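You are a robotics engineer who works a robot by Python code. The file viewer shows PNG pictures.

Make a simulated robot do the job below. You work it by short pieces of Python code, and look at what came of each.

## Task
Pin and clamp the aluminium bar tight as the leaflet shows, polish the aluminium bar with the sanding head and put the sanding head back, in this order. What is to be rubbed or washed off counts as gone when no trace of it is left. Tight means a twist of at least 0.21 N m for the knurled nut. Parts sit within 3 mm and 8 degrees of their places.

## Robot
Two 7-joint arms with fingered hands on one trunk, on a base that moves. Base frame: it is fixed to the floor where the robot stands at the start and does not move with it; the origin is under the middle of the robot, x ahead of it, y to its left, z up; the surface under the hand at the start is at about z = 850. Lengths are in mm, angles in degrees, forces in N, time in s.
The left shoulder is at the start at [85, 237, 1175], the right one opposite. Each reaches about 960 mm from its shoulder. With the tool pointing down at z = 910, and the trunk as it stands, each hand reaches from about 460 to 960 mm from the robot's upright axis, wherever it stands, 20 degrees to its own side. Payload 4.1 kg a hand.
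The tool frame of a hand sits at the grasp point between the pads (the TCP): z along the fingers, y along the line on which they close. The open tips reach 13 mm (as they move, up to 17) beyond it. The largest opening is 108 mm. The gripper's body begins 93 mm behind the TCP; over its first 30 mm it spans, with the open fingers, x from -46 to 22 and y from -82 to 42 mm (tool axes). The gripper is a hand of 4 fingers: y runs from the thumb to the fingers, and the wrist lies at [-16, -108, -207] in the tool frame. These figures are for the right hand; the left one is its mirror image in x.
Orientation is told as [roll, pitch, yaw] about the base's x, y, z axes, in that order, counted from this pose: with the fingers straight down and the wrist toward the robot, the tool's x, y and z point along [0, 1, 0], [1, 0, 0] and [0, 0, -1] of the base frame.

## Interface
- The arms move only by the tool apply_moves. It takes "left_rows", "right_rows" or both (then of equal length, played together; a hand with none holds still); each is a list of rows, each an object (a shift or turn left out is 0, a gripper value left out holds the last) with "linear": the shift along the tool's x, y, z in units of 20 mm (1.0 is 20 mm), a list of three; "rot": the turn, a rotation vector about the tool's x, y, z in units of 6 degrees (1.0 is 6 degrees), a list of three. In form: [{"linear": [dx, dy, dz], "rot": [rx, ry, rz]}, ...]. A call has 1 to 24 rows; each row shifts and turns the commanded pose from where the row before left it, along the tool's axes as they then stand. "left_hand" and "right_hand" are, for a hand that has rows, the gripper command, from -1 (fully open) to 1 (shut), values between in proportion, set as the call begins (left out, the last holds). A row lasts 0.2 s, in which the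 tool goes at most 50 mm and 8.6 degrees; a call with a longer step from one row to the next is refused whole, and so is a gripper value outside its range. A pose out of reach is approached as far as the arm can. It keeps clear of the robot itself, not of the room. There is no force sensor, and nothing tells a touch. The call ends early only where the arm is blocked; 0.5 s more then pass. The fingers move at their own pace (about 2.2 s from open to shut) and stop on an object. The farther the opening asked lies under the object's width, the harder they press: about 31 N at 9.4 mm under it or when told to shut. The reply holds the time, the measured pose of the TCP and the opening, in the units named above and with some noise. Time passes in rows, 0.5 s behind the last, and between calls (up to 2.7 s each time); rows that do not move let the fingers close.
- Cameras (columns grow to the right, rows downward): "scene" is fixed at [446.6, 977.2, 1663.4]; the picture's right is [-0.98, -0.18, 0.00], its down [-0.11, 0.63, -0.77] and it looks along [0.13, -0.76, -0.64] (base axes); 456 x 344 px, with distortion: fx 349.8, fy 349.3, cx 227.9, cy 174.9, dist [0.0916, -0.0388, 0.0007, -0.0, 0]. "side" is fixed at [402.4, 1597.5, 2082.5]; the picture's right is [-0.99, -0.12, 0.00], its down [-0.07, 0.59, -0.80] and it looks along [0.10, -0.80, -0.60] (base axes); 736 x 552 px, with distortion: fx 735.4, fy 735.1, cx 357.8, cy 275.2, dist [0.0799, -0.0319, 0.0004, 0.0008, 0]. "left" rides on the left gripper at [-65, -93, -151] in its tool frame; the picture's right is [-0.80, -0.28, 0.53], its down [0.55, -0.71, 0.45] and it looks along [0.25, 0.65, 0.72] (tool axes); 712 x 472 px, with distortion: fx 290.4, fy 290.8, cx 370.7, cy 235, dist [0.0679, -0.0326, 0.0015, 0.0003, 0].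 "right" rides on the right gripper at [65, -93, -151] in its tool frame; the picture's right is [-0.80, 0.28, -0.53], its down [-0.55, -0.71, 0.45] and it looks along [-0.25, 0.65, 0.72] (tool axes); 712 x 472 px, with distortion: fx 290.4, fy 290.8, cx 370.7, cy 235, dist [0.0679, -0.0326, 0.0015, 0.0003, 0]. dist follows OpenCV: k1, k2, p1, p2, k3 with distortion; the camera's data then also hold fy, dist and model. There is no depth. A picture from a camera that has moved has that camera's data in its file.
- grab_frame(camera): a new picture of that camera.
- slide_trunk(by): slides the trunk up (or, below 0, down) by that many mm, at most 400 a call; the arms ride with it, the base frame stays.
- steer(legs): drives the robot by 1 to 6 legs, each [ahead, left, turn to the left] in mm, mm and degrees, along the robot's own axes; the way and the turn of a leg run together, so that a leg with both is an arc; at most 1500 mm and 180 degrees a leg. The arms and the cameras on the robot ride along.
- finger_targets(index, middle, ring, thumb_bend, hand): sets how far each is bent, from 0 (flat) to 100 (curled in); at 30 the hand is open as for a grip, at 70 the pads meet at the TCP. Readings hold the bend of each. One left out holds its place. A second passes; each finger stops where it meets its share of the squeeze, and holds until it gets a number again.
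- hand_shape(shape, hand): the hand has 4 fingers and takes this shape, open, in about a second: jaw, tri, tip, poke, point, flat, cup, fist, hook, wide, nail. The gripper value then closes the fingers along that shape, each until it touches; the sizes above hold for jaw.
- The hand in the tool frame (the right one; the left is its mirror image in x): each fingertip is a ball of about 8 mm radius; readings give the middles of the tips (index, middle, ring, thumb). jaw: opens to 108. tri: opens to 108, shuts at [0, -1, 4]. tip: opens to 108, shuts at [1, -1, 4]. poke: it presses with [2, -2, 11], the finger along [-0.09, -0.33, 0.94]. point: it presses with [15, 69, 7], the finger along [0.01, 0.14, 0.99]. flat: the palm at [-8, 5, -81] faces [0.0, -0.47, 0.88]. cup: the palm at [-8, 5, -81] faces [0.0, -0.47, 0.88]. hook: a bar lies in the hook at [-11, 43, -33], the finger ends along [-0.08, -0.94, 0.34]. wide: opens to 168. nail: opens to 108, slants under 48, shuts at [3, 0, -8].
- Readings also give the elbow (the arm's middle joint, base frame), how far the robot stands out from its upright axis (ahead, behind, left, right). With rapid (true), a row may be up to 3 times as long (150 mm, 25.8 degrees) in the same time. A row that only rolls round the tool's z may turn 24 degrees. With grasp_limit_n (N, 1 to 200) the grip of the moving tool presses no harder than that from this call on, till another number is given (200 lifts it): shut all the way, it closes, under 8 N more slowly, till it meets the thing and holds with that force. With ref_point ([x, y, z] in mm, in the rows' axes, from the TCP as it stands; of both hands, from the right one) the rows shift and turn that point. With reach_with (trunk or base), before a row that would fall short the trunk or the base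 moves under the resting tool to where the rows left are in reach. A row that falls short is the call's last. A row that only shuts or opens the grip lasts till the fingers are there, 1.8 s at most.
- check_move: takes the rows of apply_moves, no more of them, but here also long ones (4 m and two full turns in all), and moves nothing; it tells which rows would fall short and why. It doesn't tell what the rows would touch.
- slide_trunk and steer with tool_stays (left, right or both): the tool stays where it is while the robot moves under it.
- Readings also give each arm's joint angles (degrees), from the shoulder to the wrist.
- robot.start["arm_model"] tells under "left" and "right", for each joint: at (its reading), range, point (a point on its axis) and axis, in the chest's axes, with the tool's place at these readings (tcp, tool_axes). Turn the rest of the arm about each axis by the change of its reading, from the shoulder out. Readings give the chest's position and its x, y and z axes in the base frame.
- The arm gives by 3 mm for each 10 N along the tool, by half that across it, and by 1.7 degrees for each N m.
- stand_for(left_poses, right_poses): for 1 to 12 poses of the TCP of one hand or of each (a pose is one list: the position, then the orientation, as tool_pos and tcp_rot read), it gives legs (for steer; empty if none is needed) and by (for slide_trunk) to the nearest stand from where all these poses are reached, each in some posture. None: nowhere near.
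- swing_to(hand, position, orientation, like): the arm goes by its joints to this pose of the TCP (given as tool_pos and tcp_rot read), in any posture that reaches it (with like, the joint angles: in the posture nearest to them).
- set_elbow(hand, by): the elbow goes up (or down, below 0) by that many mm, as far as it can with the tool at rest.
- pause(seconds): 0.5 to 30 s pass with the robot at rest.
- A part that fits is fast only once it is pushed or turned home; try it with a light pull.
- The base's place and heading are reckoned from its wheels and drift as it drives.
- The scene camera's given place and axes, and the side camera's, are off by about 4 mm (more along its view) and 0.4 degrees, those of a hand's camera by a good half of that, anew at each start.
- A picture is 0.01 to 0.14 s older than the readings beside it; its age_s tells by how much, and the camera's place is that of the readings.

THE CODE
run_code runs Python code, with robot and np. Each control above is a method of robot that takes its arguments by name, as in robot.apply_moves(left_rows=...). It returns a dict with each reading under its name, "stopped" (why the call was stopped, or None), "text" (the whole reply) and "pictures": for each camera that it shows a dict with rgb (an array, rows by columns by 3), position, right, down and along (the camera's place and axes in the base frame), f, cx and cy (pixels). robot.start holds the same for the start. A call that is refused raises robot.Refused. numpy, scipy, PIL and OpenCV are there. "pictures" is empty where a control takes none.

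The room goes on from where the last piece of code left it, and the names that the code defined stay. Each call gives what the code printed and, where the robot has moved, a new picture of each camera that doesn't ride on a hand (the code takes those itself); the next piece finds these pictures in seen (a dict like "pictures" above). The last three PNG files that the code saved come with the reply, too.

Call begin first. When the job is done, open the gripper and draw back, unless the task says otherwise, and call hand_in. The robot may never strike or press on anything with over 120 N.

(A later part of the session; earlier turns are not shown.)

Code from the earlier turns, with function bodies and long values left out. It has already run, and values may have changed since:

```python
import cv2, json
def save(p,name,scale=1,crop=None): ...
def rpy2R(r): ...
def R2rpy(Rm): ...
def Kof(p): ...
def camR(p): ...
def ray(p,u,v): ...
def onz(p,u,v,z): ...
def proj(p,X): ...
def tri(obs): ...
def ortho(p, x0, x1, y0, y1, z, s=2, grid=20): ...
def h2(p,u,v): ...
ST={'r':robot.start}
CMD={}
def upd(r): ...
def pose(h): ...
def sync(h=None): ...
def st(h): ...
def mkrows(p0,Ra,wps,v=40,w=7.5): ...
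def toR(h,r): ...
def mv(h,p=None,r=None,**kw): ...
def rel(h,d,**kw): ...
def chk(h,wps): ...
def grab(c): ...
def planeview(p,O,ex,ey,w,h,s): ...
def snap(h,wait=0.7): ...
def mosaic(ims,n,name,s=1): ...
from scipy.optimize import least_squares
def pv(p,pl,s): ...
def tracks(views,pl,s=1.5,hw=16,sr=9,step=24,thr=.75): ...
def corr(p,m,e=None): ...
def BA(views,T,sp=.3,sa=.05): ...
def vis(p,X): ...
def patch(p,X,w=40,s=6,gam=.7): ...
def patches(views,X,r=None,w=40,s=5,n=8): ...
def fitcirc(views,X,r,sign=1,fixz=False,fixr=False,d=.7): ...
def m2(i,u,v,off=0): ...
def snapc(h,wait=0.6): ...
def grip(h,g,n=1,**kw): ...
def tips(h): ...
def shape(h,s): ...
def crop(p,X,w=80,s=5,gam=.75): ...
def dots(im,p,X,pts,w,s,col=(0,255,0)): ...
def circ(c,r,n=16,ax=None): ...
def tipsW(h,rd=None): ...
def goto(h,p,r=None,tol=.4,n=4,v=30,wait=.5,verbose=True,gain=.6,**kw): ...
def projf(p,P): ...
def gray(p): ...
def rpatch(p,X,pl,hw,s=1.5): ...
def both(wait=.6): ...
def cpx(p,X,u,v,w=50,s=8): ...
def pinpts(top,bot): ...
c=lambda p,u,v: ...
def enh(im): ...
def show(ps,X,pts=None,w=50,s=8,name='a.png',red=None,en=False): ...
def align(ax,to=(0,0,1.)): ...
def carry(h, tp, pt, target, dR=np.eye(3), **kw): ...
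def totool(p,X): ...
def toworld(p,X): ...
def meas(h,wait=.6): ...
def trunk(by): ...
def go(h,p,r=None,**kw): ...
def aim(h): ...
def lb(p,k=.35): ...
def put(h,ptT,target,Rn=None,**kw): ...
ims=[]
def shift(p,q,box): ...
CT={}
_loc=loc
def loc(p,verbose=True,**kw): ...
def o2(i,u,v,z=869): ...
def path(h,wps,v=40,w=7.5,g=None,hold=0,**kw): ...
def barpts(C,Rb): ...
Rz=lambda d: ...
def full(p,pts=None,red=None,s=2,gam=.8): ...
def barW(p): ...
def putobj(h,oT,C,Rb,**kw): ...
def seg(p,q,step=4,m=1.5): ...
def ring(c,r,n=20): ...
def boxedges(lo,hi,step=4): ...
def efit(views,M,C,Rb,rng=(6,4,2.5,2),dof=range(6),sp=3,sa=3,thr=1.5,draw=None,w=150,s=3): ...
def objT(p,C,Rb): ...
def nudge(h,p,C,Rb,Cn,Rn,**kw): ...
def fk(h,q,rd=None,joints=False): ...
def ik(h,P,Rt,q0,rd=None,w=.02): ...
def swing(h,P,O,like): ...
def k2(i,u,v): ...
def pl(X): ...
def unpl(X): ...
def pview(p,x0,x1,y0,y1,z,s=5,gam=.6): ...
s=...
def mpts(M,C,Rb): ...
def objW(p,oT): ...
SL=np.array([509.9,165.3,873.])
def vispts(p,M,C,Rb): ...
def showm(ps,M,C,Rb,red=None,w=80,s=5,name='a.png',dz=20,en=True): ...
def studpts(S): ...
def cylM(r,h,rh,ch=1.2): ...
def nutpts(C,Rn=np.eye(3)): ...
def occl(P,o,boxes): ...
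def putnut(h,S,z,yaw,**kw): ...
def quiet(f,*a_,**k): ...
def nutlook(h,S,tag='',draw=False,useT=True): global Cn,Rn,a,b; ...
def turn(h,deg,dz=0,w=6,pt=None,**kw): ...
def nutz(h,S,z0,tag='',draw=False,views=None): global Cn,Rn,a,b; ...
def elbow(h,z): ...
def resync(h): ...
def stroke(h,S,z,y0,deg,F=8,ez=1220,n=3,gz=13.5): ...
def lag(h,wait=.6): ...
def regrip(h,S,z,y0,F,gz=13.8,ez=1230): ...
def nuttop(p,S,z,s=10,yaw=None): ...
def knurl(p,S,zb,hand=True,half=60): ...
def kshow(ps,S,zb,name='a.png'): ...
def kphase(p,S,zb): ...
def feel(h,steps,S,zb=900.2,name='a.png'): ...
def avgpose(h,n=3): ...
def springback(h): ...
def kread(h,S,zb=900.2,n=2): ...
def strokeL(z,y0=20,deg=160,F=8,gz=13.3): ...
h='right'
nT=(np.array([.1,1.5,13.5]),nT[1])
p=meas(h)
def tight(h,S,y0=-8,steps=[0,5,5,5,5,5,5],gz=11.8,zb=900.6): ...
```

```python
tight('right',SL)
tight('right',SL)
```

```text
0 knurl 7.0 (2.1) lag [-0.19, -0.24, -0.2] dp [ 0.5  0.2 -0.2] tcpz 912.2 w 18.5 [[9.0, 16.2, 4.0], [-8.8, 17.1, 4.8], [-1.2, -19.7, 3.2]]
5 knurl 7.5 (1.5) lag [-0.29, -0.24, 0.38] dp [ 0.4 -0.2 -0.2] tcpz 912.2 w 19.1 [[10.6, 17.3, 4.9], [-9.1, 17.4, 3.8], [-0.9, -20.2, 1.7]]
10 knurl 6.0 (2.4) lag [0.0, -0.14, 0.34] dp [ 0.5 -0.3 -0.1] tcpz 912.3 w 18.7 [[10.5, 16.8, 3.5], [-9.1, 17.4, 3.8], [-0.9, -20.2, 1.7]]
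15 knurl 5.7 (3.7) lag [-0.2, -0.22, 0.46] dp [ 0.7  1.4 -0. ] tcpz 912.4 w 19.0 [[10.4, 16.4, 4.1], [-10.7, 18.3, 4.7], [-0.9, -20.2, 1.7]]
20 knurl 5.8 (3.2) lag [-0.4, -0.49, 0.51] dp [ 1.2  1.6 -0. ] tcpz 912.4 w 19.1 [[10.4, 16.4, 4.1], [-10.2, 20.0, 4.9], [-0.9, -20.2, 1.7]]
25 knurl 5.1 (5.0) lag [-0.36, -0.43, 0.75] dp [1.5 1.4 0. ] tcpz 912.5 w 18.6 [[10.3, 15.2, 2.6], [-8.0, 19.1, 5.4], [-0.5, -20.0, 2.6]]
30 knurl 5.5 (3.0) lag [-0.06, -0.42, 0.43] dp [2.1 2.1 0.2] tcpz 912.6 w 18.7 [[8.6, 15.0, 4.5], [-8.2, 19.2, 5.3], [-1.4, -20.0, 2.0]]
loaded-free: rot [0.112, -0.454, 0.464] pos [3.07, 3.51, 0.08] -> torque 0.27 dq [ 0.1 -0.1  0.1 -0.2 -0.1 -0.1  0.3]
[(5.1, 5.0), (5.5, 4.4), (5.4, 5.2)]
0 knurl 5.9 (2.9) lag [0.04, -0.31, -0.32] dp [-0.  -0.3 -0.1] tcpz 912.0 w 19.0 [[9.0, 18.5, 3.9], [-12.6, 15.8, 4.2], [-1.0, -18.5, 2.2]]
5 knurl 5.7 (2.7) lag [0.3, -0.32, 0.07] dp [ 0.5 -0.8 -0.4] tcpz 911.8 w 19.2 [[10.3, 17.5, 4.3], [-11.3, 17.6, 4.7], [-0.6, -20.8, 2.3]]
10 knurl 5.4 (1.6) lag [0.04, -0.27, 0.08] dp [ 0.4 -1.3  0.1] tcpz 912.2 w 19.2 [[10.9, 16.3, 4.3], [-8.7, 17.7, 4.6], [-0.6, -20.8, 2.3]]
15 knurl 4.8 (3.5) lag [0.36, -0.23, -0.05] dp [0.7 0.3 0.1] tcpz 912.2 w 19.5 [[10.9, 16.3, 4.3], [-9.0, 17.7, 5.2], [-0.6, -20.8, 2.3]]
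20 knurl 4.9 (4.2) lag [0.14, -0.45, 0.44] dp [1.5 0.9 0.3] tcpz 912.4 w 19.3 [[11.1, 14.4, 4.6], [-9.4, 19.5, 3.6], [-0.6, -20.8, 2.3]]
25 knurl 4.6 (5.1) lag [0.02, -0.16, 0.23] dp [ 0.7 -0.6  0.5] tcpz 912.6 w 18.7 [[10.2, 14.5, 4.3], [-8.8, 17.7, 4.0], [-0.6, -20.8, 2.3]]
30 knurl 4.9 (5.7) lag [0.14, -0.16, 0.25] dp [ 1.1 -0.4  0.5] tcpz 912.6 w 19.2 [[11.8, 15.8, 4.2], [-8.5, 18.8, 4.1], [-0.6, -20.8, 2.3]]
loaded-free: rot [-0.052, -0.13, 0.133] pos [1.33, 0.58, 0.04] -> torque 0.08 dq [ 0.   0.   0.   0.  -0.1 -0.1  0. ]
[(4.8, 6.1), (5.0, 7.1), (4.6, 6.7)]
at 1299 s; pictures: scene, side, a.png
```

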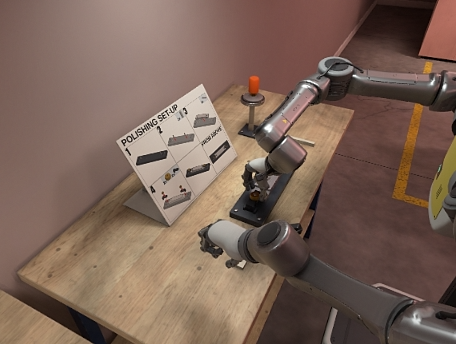

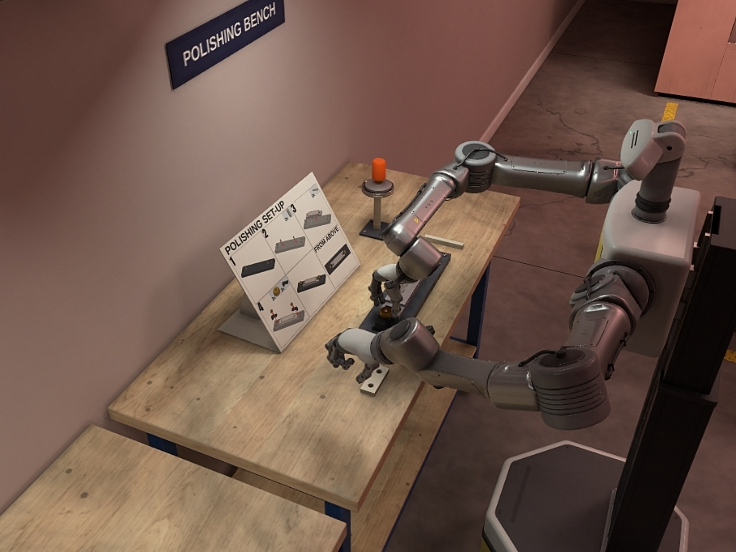

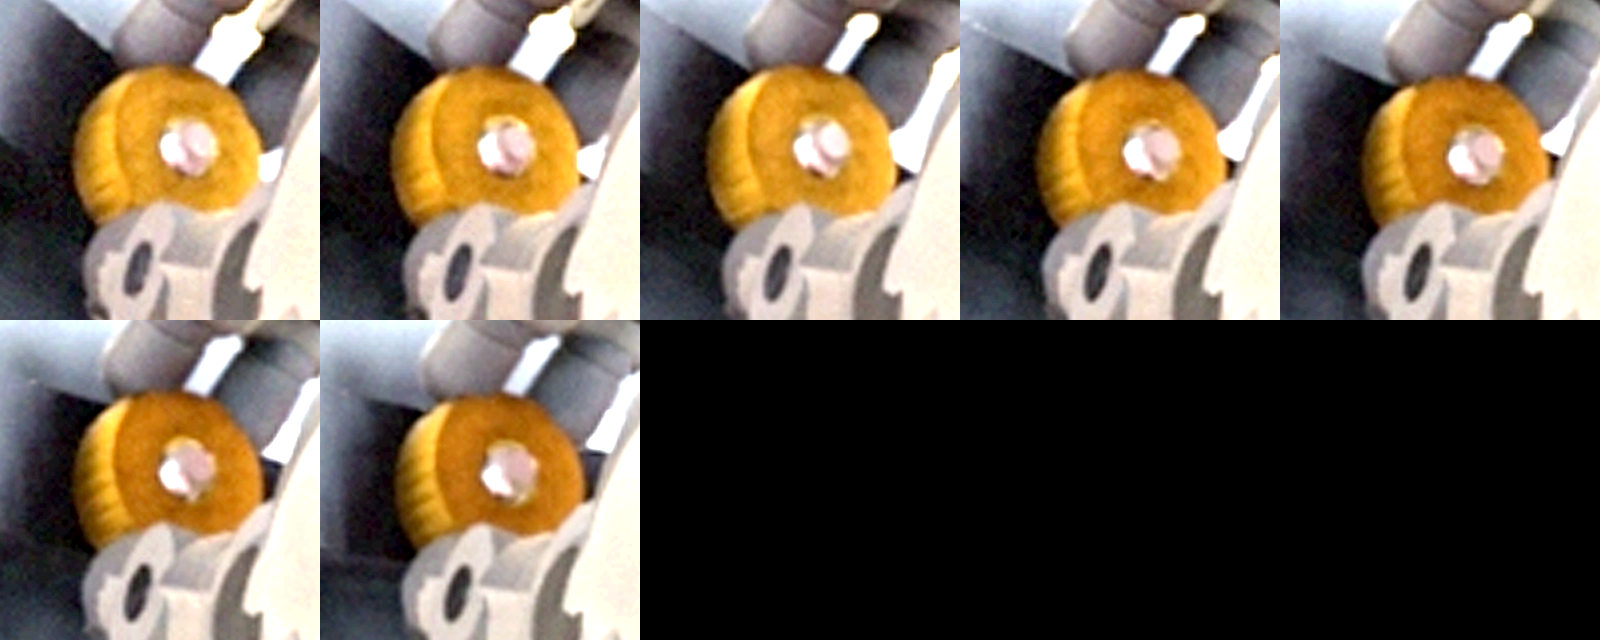

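```python
h='right'
rel(h,[0,0,70],v=15)
turn(h,35,w=6)
go(h,[500,-20,1010],[0,-15,-10],v=30)
p=resync(h);st(h)
save(p['rgb'],'a.png',2)
pv0=p
save(pview(p,-200,200,-70,70,899,4),'b.png',1)
```

```text
right t 1304.3 pos [496.6, -22.0, 1010.4] rot [0.1, -15.2, -10.1] w 43.3 bend [54.0, 54.0, 95.0, 54.0] | cmd [ 499.   -21.  1010.1] [  0.1 -15.2 -10.2] 
   q [94.7, 52.6, -81.9, 113.7, -132.0, 70.8, -93.8] elb [191.5, -296.9, 1277.2]
at 1304 s; pictures: scene, side, a.png, b.png
```

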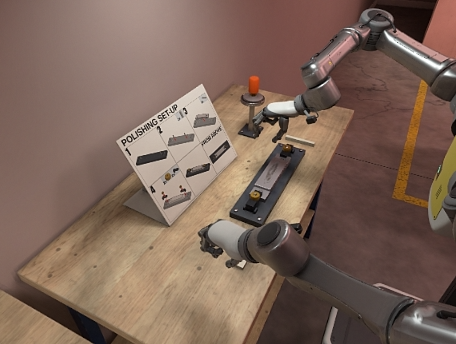

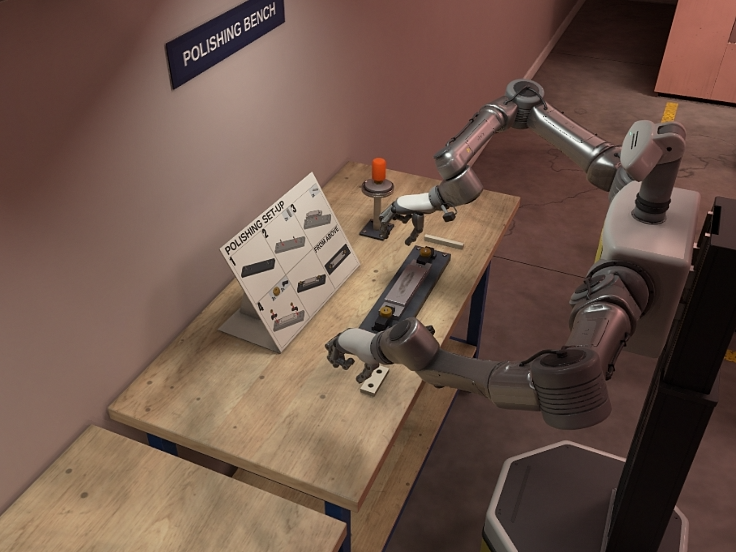

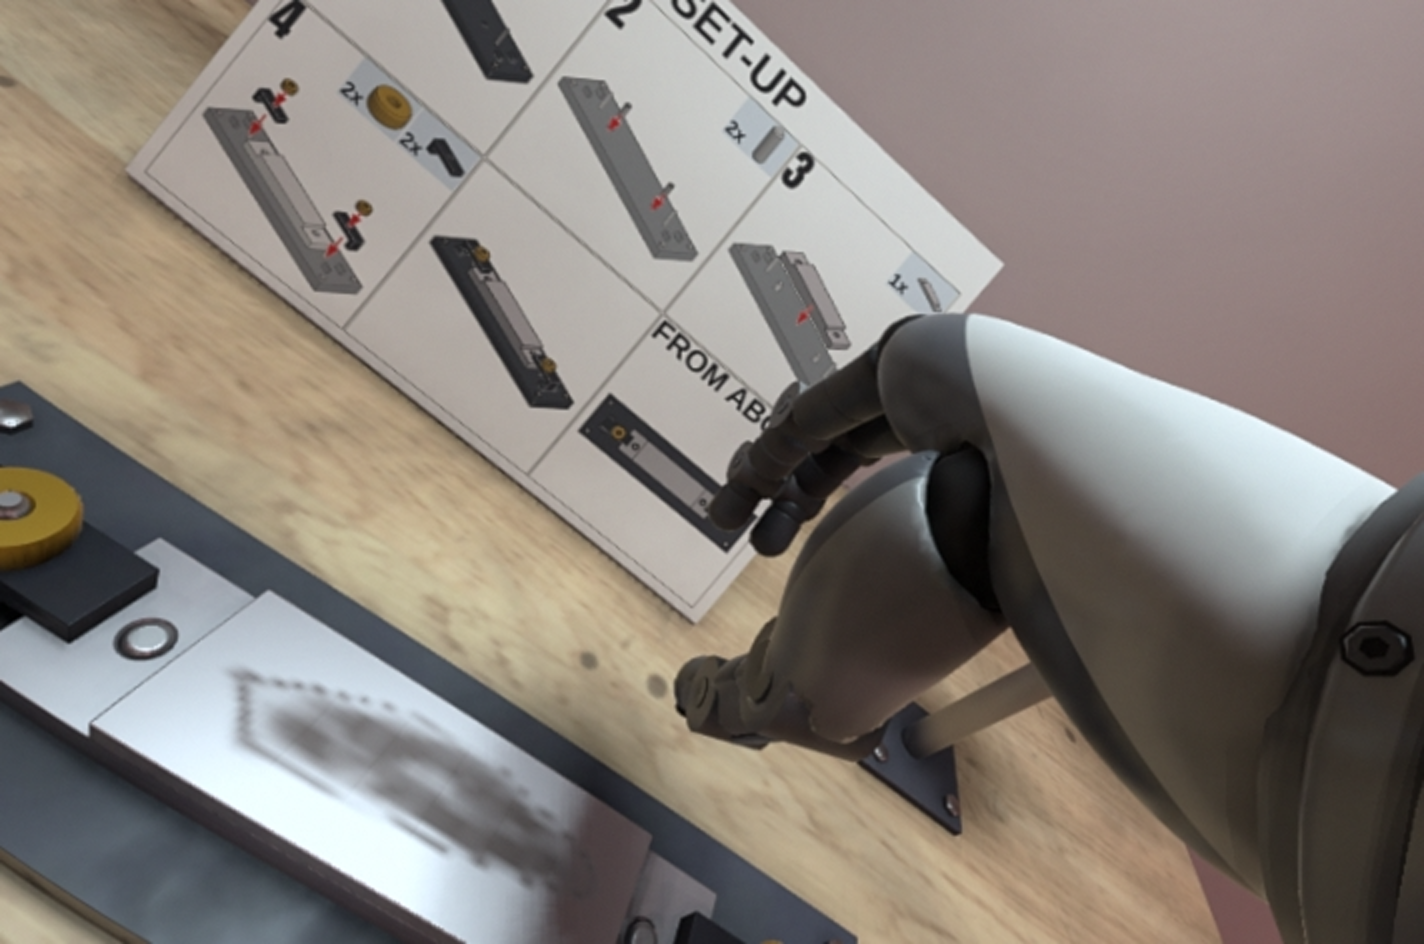

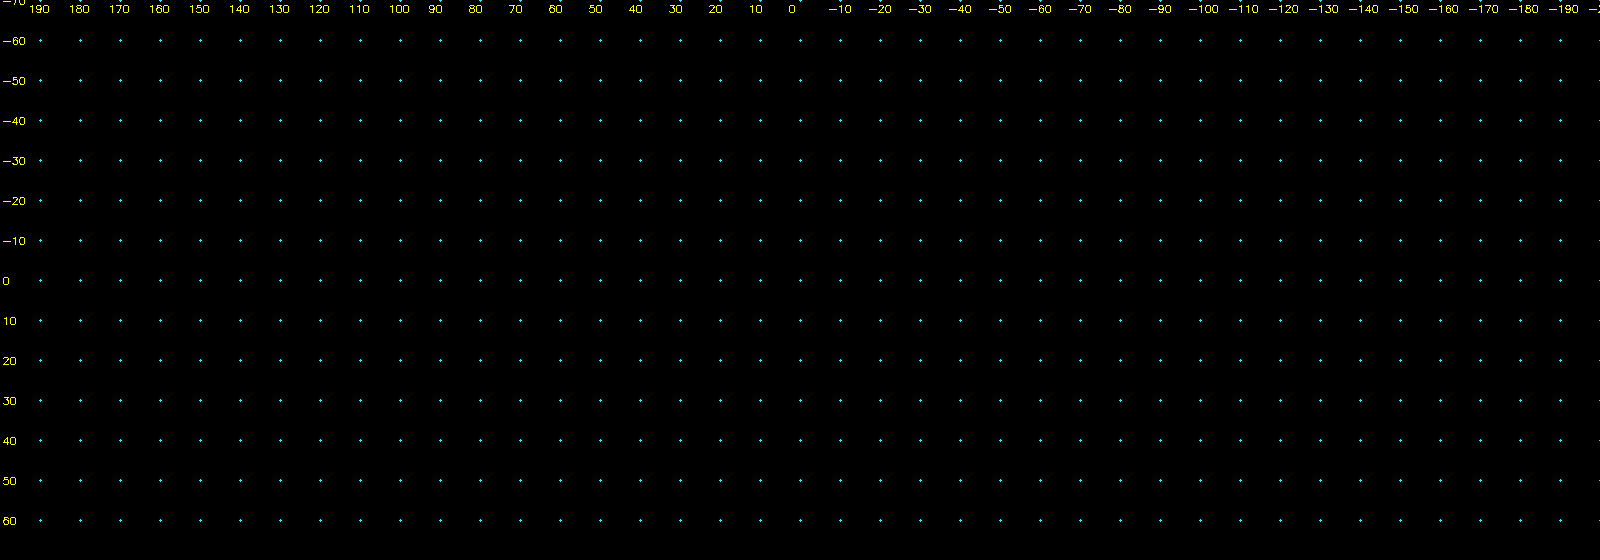

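```python
HS=np.array([571,-267,1050.])
def viewpose(h,T,rpy,px,d):
    R=rpy2R(rpy);t,Rm=CT[h];ray=np.array([(px[0]-370.7)/290.4,(px[1]-235)/290.8,1]);ray/=np.linalg.norm(ray)
    P=T-R@(t+d*Rm.T@ray);return P
for rpy,px,d in [([0,-25,-20],(230,170),290),([0,-10,-45],(230,200),280),([0,-25,10],(230,170),290)]:
    P=viewpose('right',HS,rpy,px,d);print(P,rpy2R(rpy).T@(HS-P))
print(CT['right'])
save(pview(pv0,-130,130,-50,50,26,5,gam=1),'b.png',1)
```

```text
[ 446.4 -233.8 1017.8] [ 11.4 130.   25.1]
[ 477.8 -201.8 1068.9] [ 19.8 107.   38.1]
[ 446.5 -300.6 1017.8] [ 11.4 130.   25.1]
(array([  65.5,  -92.4, -153. ]), array([[-0.8, -0.5, -0.3],
       [ 0.3, -0.7,  0.6],
       [-0.5,  0.4,  0.7]]))
at 1304 s; pictures: b.png
```

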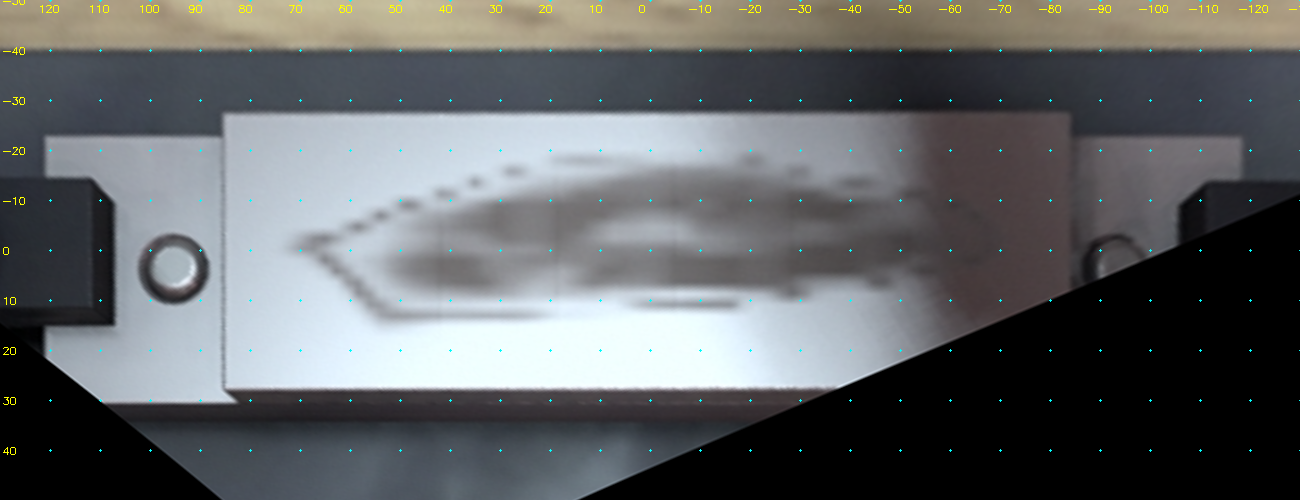

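```python
h='right';HV=[]
elbow(h,1200);resync(h)
for rpy,px,d in [([0,-10,-45],(230,200),320),([0,-25,-20],(230,170),325),([0,-25,5],(260,150),330)]:
    P=viewpose('right',HS,rpy,px,d);print(P,rpy2R(rpy).T@(HS-P))
    go(h,P,rpy,v=25,w=5)
    p=_loc(snapc(h,.8));HV.append(loc(snapc(h,0),verbose=False));st(h)
mosaic([crop(p,HS,75,4) for p in HV],3,'a.png')
save(HV[1],'b.png',2)
```

```text
[ 459.2 -174.  1090.9] [ 13.3 135.5  65.4]
loc right 82 res 0.12 [1.61, 1.16, -0.18, 0.04, -0.12, -0.13] tcp [ 460.  -173.3 1089.7] [ -0.1 -10.  -45. ]
right t 1308.9 pos [458.4, -174.4, 1089.9] rot [0.0, -10.1, -45.2] w 43.3 bend [54.0, 54.0, 95.0, 54.0] | cmd [ 459.2 -174.  1090.9] [  0. -10. -45.] 
   q [87.1, 62.6, -61.5, 108.6, -123.7, 100.2, -93.9] elb [138.4, -344.9, 1260.4]
[ 417.3 -216.3 1025.9] [  4.9 156.8  46.6]
loc right 98 res 0.12 [1.05, -0.03, 0.6, 0.02, -0.02, 0.02] tcp [ 417.1 -217.7 1026.8] [ -0.  -25.1 -20.3]
right t 1311.3 pos [416.1, -217.6, 1026.2] rot [0.0, -25.1, -20.3] w 43.3 bend [54.0, 54.0, 95.0, 54.0] | cmd [ 417.3 -216.3 1025.9] [  0. -25. -20.] 
   q [71.5, 82.0, -62.6, 128.9, -142.4, 68.3, -99.4] elb [7.3, -406.1, 1233.2]
[ 406.8 -253.7 1010.6] [-27.6 163.8  33. ]
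loc right 210 res 0.12 [2.74, -0.75, 0.71, -0.05, -0.07, -0.03] tcp [ 407.7 -254.6 1009. ] [  0.4 -24.8   4.8]
right t 1314.2 pos [405.1, -254.0, 1008.5] rot [0.3, -24.9, 4.8] w 43.3 bend [54.0, 54.0, 95.0, 54.0] | cmd [ 406.8 -253.7 1010.6] [  0. -25.   5.] 
   q [69.7, 94.6, -74.4, 115.5, -119.6, 20.3, -137.2] elb [-72.1, -406.9, 1258.0]
at 1314 s; pictures: scene, side, a.png, b.png
```

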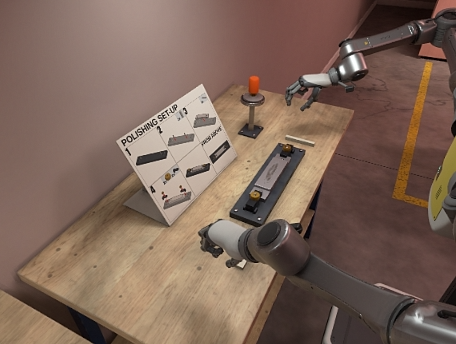

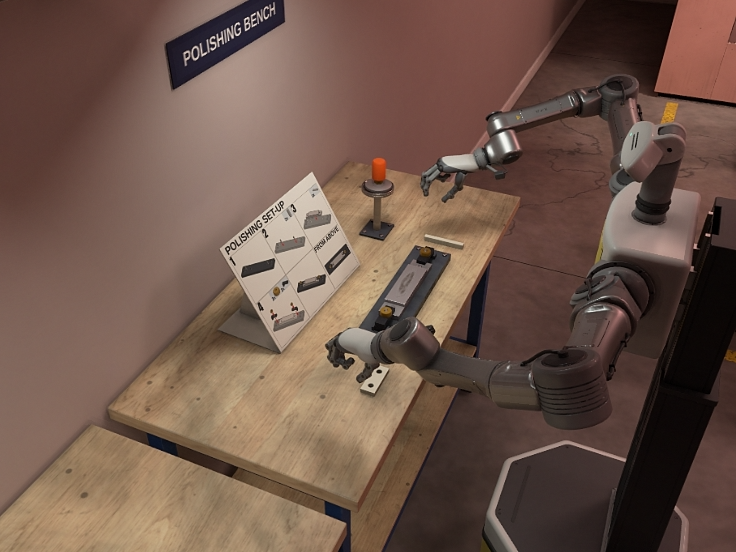

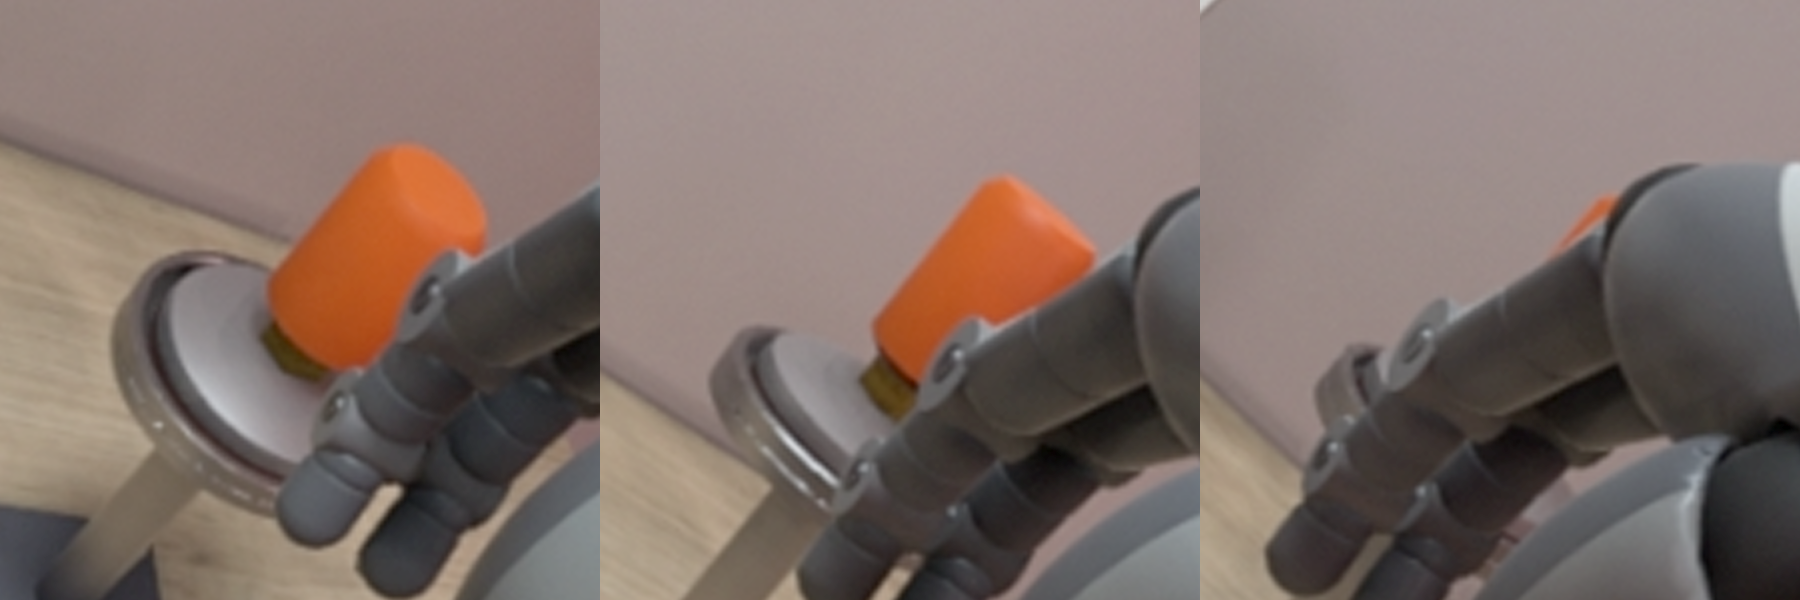

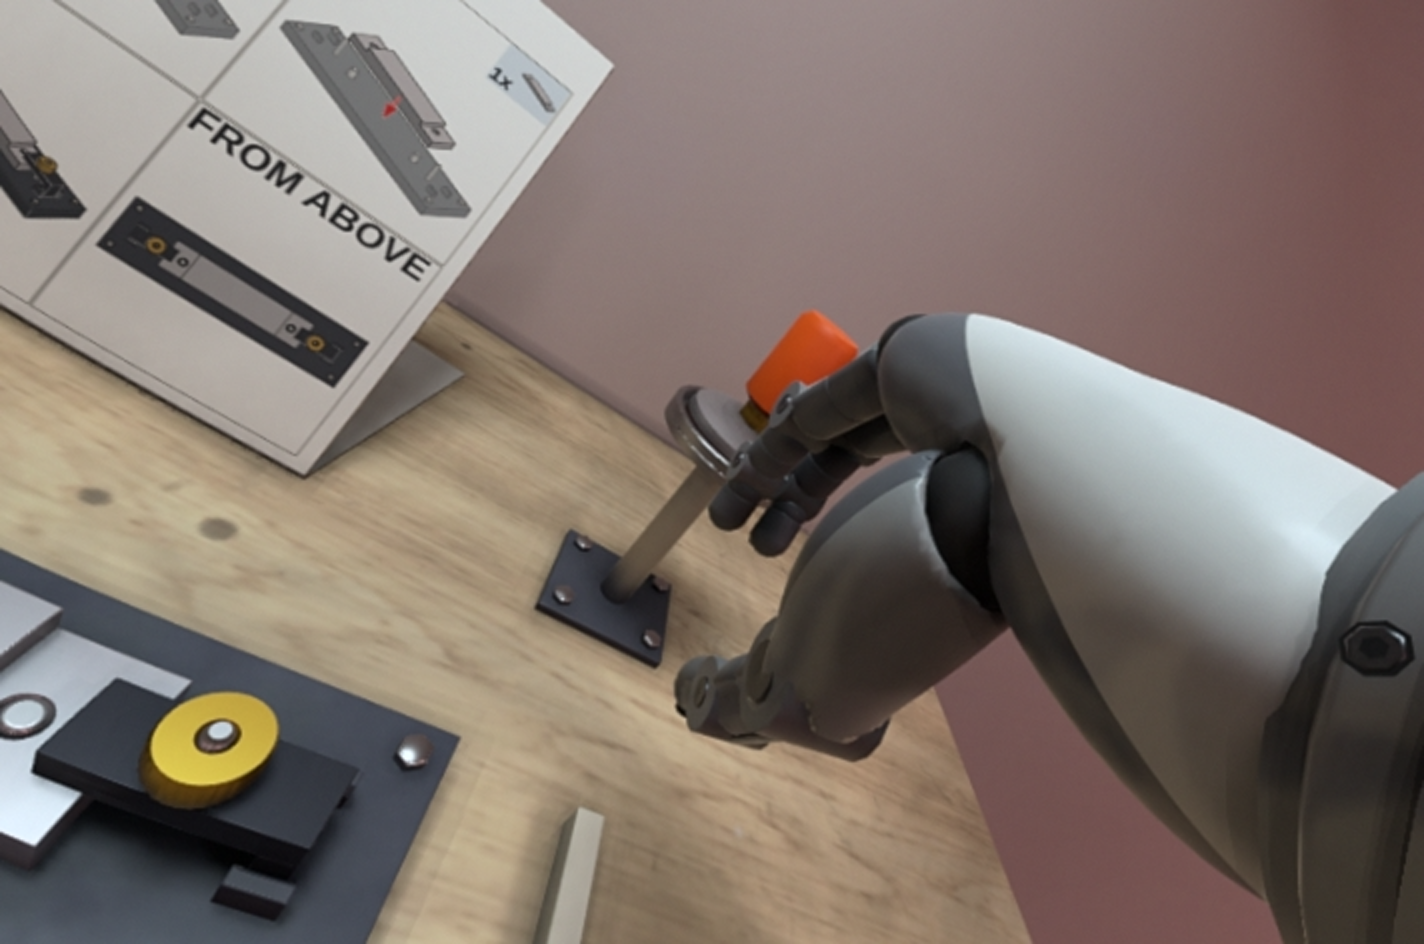

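```python
def viewpose(h,T,rpy,px,d):
    R=rpy2R(rpy);t,Rm=CT[h];ray=np.array([(px[0]-370.7)/290.4,(px[1]-235)/290.8,1]);ray/=np.linalg.norm(ray)
    P=T-R@(t+d*Rm@ray);return P
plan=[([0,-30,0],(280,170),270),([0,-15,-25],(260,200),260),([0,0,-55],(260,220),250)]
for rpy,px,d in plan:
    P=viewpose('right',HS,rpy,px,d);print(P,rpy2R(rpy).T@(HS-P))
r_=chk(h,[(viewpose('right',HS,*a_),a_[0]) for a_ in plan])
```

```text
[ 471.6 -362.  1044.4] [95.  88.9 44.9]
[ 466.7 -321.3 1089.3] [93.3 59.  56.5]
[ 478.1 -280.1 1106.7] [83.6 42.5 56.7]
every row is in reach
right fingertips at the last pose, as now bent (base frame): [[500.0, -299.0, 1101.0], [486.0, -311.0, 1101.0], [450.0, -290.0, 1165.0], [457.0, -258.0, 1102.0]]
at 1314 s; pictures: scene, side
```

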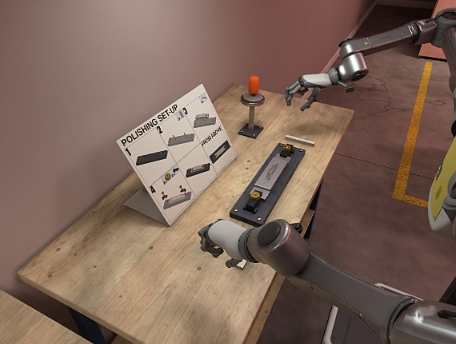

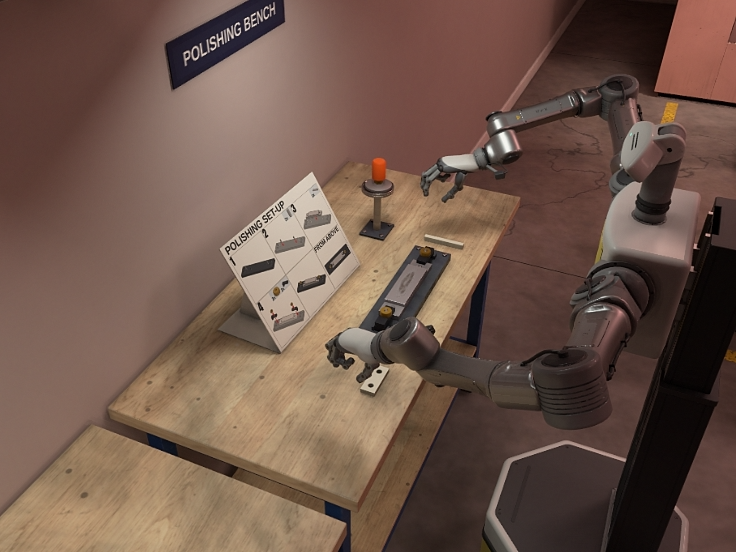

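```python
HV2=[]
for rpy,px,d in plan:
    P=viewpose('right',HS,rpy,px,d+10)
    go(h,P,rpy,v=25,w=5)
    p=_loc(snapc(h,.8));HV2.append(loc(snapc(h,0),verbose=False));st(h)
mosaic([crop(p,HS,75,4) for p in HV2],3,'a.png')
```

```text
loc right 74 res 0.15 [1.91, 0.94, 0.0, -0.11, 0.01, -0.01] tcp [ 461.5 -362.4 1044.3] [  0.1 -29.6  -0.2]
right t 1317.6 pos [459.6, -363.5, 1044.4] rot [0.0, -29.6, -0.1] w 43.3 bend [54.0, 54.0, 95.0, 54.0] | cmd [ 462.1 -363.1 1047.4] [  0. -30.   0.] 
   q [114.5, 87.4, -131.0, 96.1, -121.8, -1.4, -124.8] elb [-26.1, -380.2, 1344.9]
loc right 46 res 0.15 [2.01, 0.03, 0.19, 0.11, -0.12, 0.05] tcp [ 459.5 -320.2 1093.3] [  0.1 -14.9 -25.1]
right t 1320.1 pos [457.8, -319.9, 1093.1] rot [0.3, -15.0, -25.1] w 43.3 bend [54.0, 54.0, 95.0, 54.0] | cmd [ 459.2 -319.1 1095.6] [  0. -15. -25.] 
   q [122.0, 81.5, -122.2, 101.9, -111.0, 41.2, -113.4] elb [4.7, -357.5, 1384.0]
loc right 52 res 0.15 [2.53, -0.35, -1.29, -0.07, -0.03, -0.12] tcp [ 475.3 -275.8 1111. ] [  0.    0.3 -54.7]
right t 1322.8 pos [472.6, -275.6, 1112.4] rot [0.0, 0.2, -54.8] w 43.3 bend [54.0, 54.0, 95.0, 54.0] | cmd [ 474.4 -276.1 1115. ] [  0.   0. -55.] 
   q [123.2, 65.9, -119.8, 88.4, -91.5, 68.1, -99.0] elb [90.4, -301.5, 1411.4]
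at 1323 s; pictures: scene, side, a.png
```

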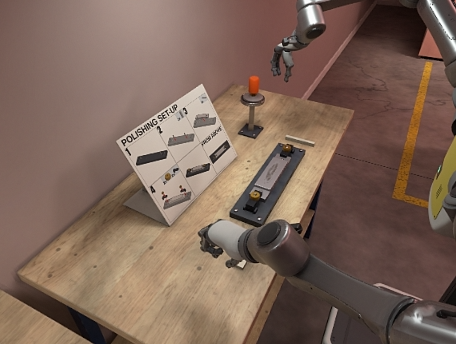

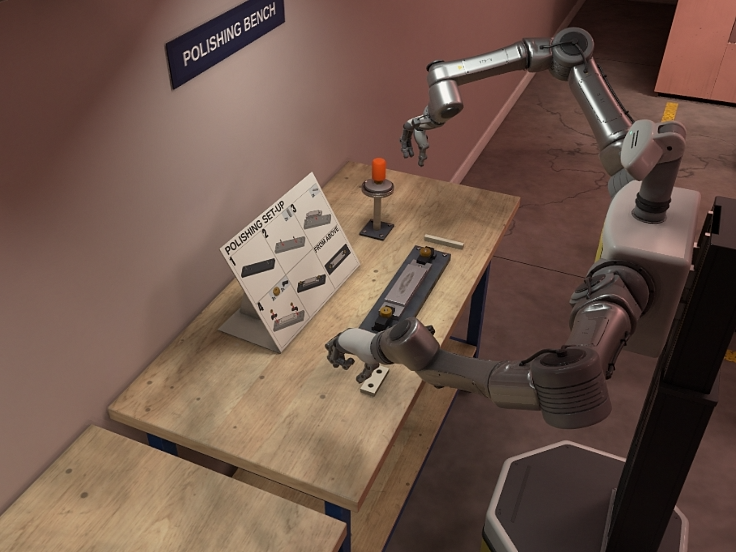

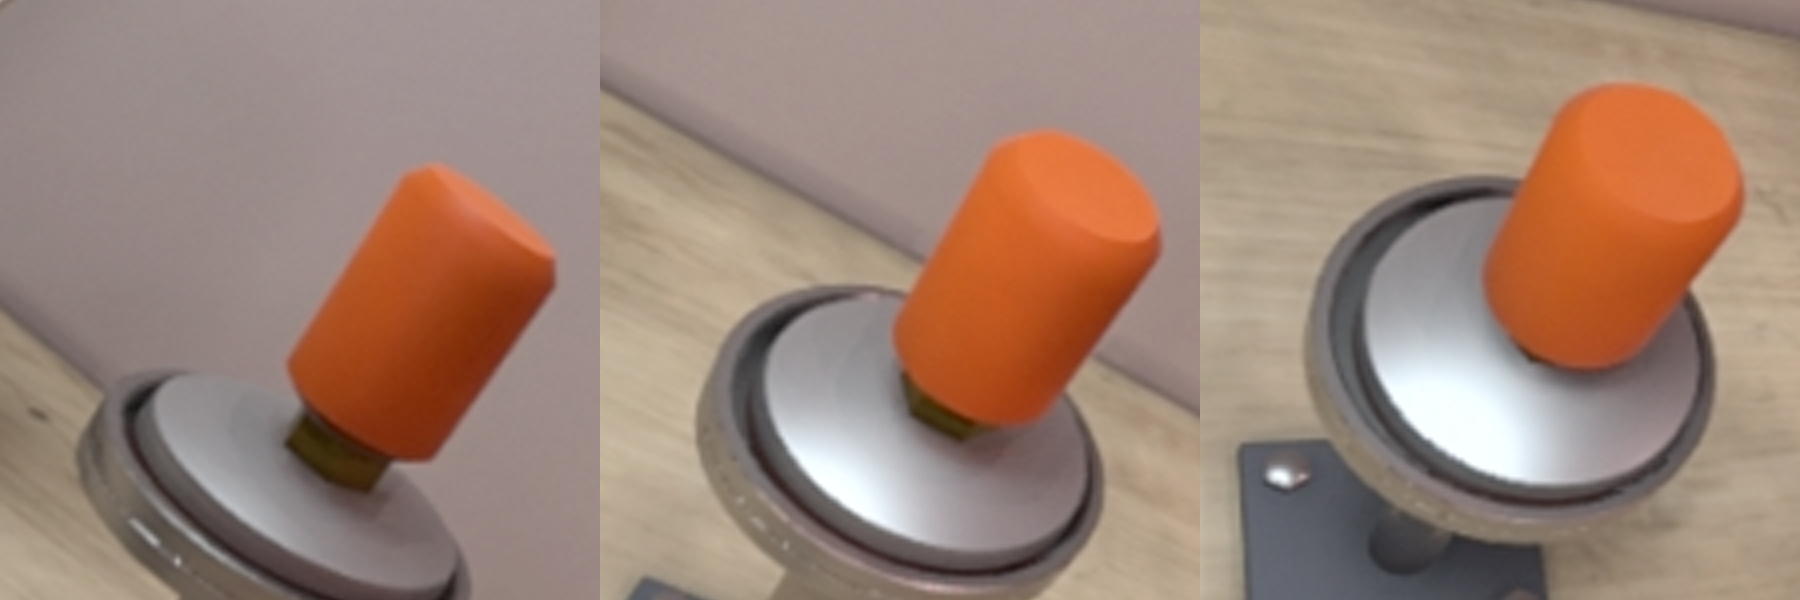

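```python
from scipy.spatial import ConvexHull
def omask(p):
    im=p['rgb'].astype(float);r,g,b_=im[...,0],im[...,1],im[...,2]
    return (r-g)/(r+g+1)   # orange-ness
def ocontour(p,X,w=70):
    o=omask(p);u,v=proj(p,X);s=4
    M=np.array([[s,0,(w-u)*s],[0,s,(w-v)*s]]);oo=cv2.warpAffine(o.astype('f4'),M,(2*w*s,2*w*s),flags=cv2.INTER_LINEAR)
    m=(oo>.28).astype('u1');cs_,_=cv2.findContours(m,cv2.RETR_EXTERNAL,cv2.CHAIN_APPROX_NONE);c=max(cs_,key=len)[:,0].astype(float)
    return c/s+[u-w,v-w]
def revolve(C,prof,R=np.eye(3),n=48):
    t=np.linspace(0,2*np.pi,n,endpoint=False)
    return np.concatenate([np.c_[r*np.cos(t),r*np.sin(t),np.full(n,z)] for r,z in prof])@R.T+C
def hulld(U,pts):
    H=ConvexHull(U);return (pts@H.equations[:,:2].T+H.equations[:,2]).max(1)
conts=[ocontour(p,[571,-267,1070])[::6] for p in HV2]
def f(x):
    cx,cy,zt,L,r,c1,c2=x;P=revolve([cx,cy,zt],[(r-c1,0),(r,-c1),(r,-L+c2),(r-c2,-L)])
    return np.concatenate([hulld(np.stack(projf(p,P),1),c) for p,c in zip(HV2,conts)])
s=least_squares(f,[571,-267,1096,60,19,3,3],loss='soft_l1',f_scale=.5);print(s.x.round(2).tolist(),np.median(abs(s.fun)))
cx,cy,zt=s.x[:3];HT=np.array([cx,cy,zt])
ims=[]
for p in HV2[:2]:
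    d=HT-p['position'];d[2]=0;d/=np.linalg.norm(d);ex=np.cross(d,[0,0,1])
    im=planeview(p,np.array([cx,cy,1110])-60*ex,ex,np.array([0,0,-1.]),120,130,6)
    im=(255*(im/255.)**.7).astype('u1')
    for z in range(980,1111,10):
        cv2.putText(im,str(z),(2,(1110-z)*6+4),0,.4,(255,255,0),1)
        for x in range(-50,51,10): cv2.circle(im,((60+x)*6,(1110-z)*6),1,(0,255,255),-1)
    ims.append(im)
save(np.hstack(ims),'a.png')
```

```text
Traceback (most recent call last):
  File "code106", line 19, in <module>
    s=least_squares(f,[571,-267,1096,60,19,3,3],loss='soft_l1',f_scale=.5);print(s.x.round(2).tolist(),np.median(abs(s.fun)))
  File "code106", line 18, in f
    return np.concatenate([hulld(np.stack(projf(p,P),1),c) for p,c in zip(HV2,conts)])
                           ~~~~~^^^^^^^^^^^^^^^^^^^^^^^^^^
  File "code106", line 14, in hulld
    H=ConvexHull(U);return (pts@H.equations[:,:2].T+H.equations[:,2]).max(1)
scipy.spatial._qhull.QhullError: QH6421 qhull internal error (qh_maxsimplex): qh.MAXwidth required for qh_maxsimplex.  Used to estimate determinate

While executing:  | qhull i Qt
Options selected for Qhull 2020.2.r 2020/08/31:
  run-id 933205973  incidence  Qtriangulate  _pre-merge  _zero-centrum
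  _max-width  0  Error-roundoff 8.5e-14  _one-merge 4.2e-13
  _near-inside 2.1e-12  Visible-distance 1.7e-13  U-max-coplanar 1.7e-13
  Width-outside 3.4e-13  _wide-facet 1e-12  _maxoutside 5.1e-13

A Qhull internal error has occurred.  Please send the input and output to
qhull_bug@qhull.org. If you can duplicate the error with logging ('T4z'), please
include the log file.
at 1323 s; pictures: none, as the robot has not moved
```

```python
print([ (c.shape,c.min(0),c.max(0)) for c in conts]); print([proj(p,[571,-267,1070]) for p in HV2])
p=HV2[0];u,v=proj(p,[571,-267,1070]);print(p['rgb'][int(v),int(u)],p['rgb'][int(v),int(u)-50])
save(np.hstack([(np.clip(omask(p),0,.5)*500).astype('u1') for p in HV2]),'a.png')
```

```text
[((135, 2), array([277.7, 133.7]), array([344.2, 214. ])), ((125, 2), array([259.2, 157.1]), array([325.5, 231.6])), ((124, 2), array([257. , 164.1]), array([321.5, 235.9]))]
[array([292.4, 148. ]), array([270.2, 182.6]), array([267.5, 205.4])]
[136 119 116] [126 111 108]
at 1323 s; pictures: none, as the robot has not moved
```

```python
X0,e=tri([(p,*c.mean(0)) for p,c in zip(HV2,conts)]);print(X0,e)
def f(x):
    cx,cy,zt,L,r,c1,c2=x;P=revolve([cx,cy,zt],[(r-c1,0),(r,-c1),(r,-L+c2),(r-c2,-L)])
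    return np.concatenate([hulld(proj(p,P),c) for p,c in zip(HV2,conts)])
s=least_squares(f,[X0[0],X0[1],X0[2]+30,60,19,3,3],loss='soft_l1',f_scale=.5);print(s.x.round(2).tolist(),np.median(abs(s.fun)))
cx,cy,zt=s.x[:3];HT=np.array([cx,cy,zt])
def sidev(p,C,ztop=1110,H=130,s=6):
    d=C-p['position'];d[2]=0;d/=np.linalg.norm(d);ex=np.cross(d,[0,0,1])
    im=planeview(p,np.array([C[0],C[1],ztop])-60*ex,ex,np.array([0,0,-1.]),120,H,s)
    im=(255*(im/255.)**.7).astype('u1')
    for z in range(ztop-H,ztop+1,10):
        cv2.putText(im,str(z),(2,(ztop-z)*s+4),0,.4,(255,255,0),1)
        for x in range(-50,51,10): cv2.circle(im,((60+x)*s,(ztop-z)*s),1,(0,255,255),-1)
    return im
save(np.hstack([sidev(p,HT) for p in HV2[:2]]),'a.png')
```

```text
[ 579.1 -291.6 1057.7] [2.3, 1.9, 1.8]
[575.25, -290.43, 1090.37, 64.54, 19.47, 3.38, 9.7] 0.430309823372653
at 1323 s; pictures: a.png
```

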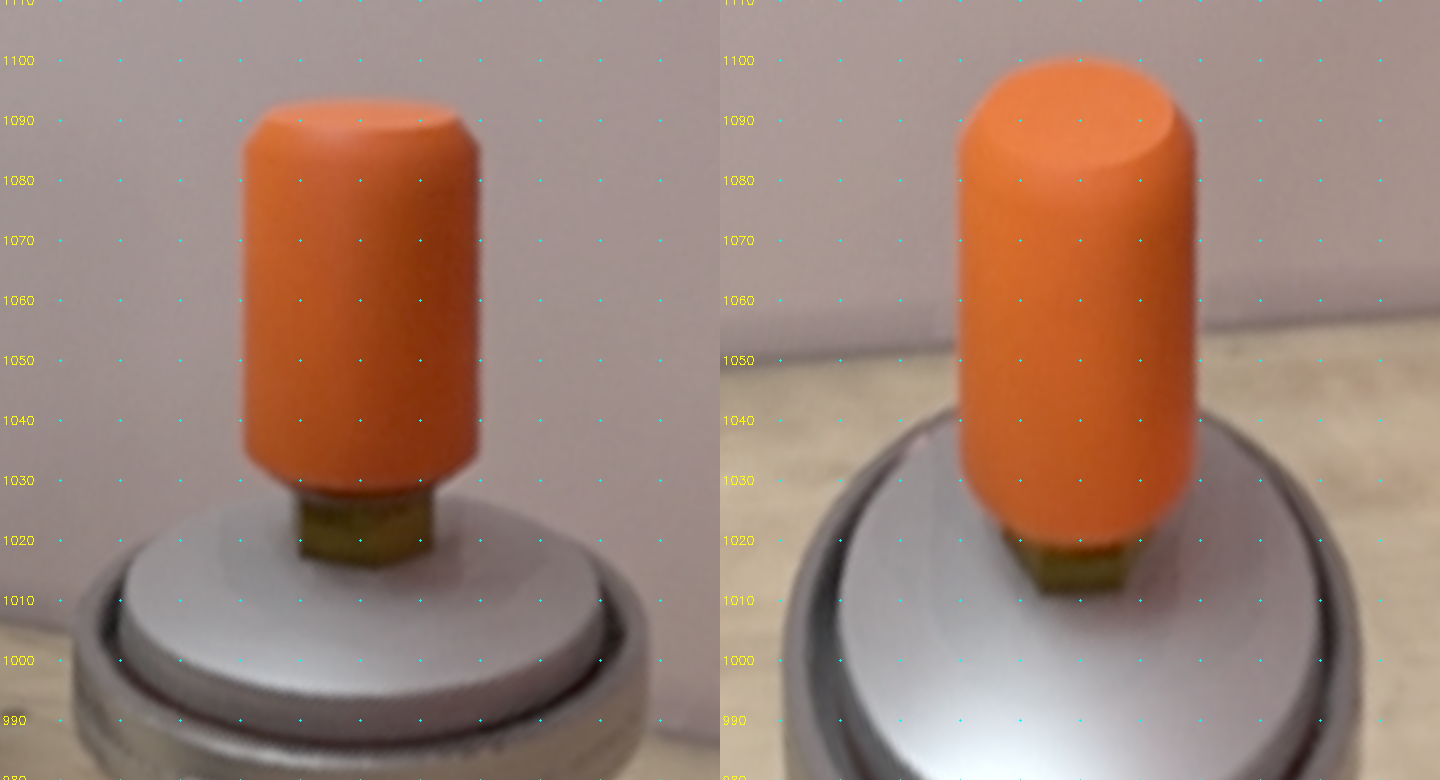

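```python
h='right'
print(ST['r']['right_fingertips'])
resync(h)
go(h,[474,-276,1135],[0,0,-35],v=15,w=5)
elbow(h,1280);resync(h)
grip(h,-.35,2,grasp_limit_n=200)
print(ST['r']['right_fingertips'],ST['r']['right_gripper_width'])
Rg=rpy2R([0,0,-35]);off=Rg@np.array([-.5,1,0])
go(h,np.r_[HT[:2]-off[:2],1130],Rg,v=15,w=5)
p=meas(h);lb(p,.8);st(h)
hprof=[(16,0),(19.5,-5),(19.5,-55),(16,-60),(40,-79)]
def hfit(p,X=None,free=[0,1,2],R0=np.eye(3),C0=None):
    pass
save(full(p,revolve(HT,hprof)),'a.png')
pA=p
```

```text
[[9.5, 29.0, 4.0], [-8.8, 29.2, 3.6], [-27.5, -8.5, -60.1], [-3.3, -30.0, 2.4]]
[[10.0, 43.8, 5.6], [-9.3, 43.0, 4.0], [-27.5, -8.5, -60.1], [-6.1, -43.4, 2.7]] 75.7
  true-cmd [ 0.7  0.8 -0.8] bias [ 0.6  0.6 -0.7]
right t 1330.4 pos [573.3, -290.6, 1130.5] rot [0.3, 0.1, -35.0] w 75.9 bend [43.0, 43.0, 95.0, 42.0] | cmd [ 574.7 -289.4 1130. ] [  0.   0. -35.] 
   q [90.3, 59.2, -64.8, 66.3, -109.9, 79.1, -135.3] elb [156.8, -329.2, 1271.2]
at 1330 s; pictures: scene, side, a.png
```

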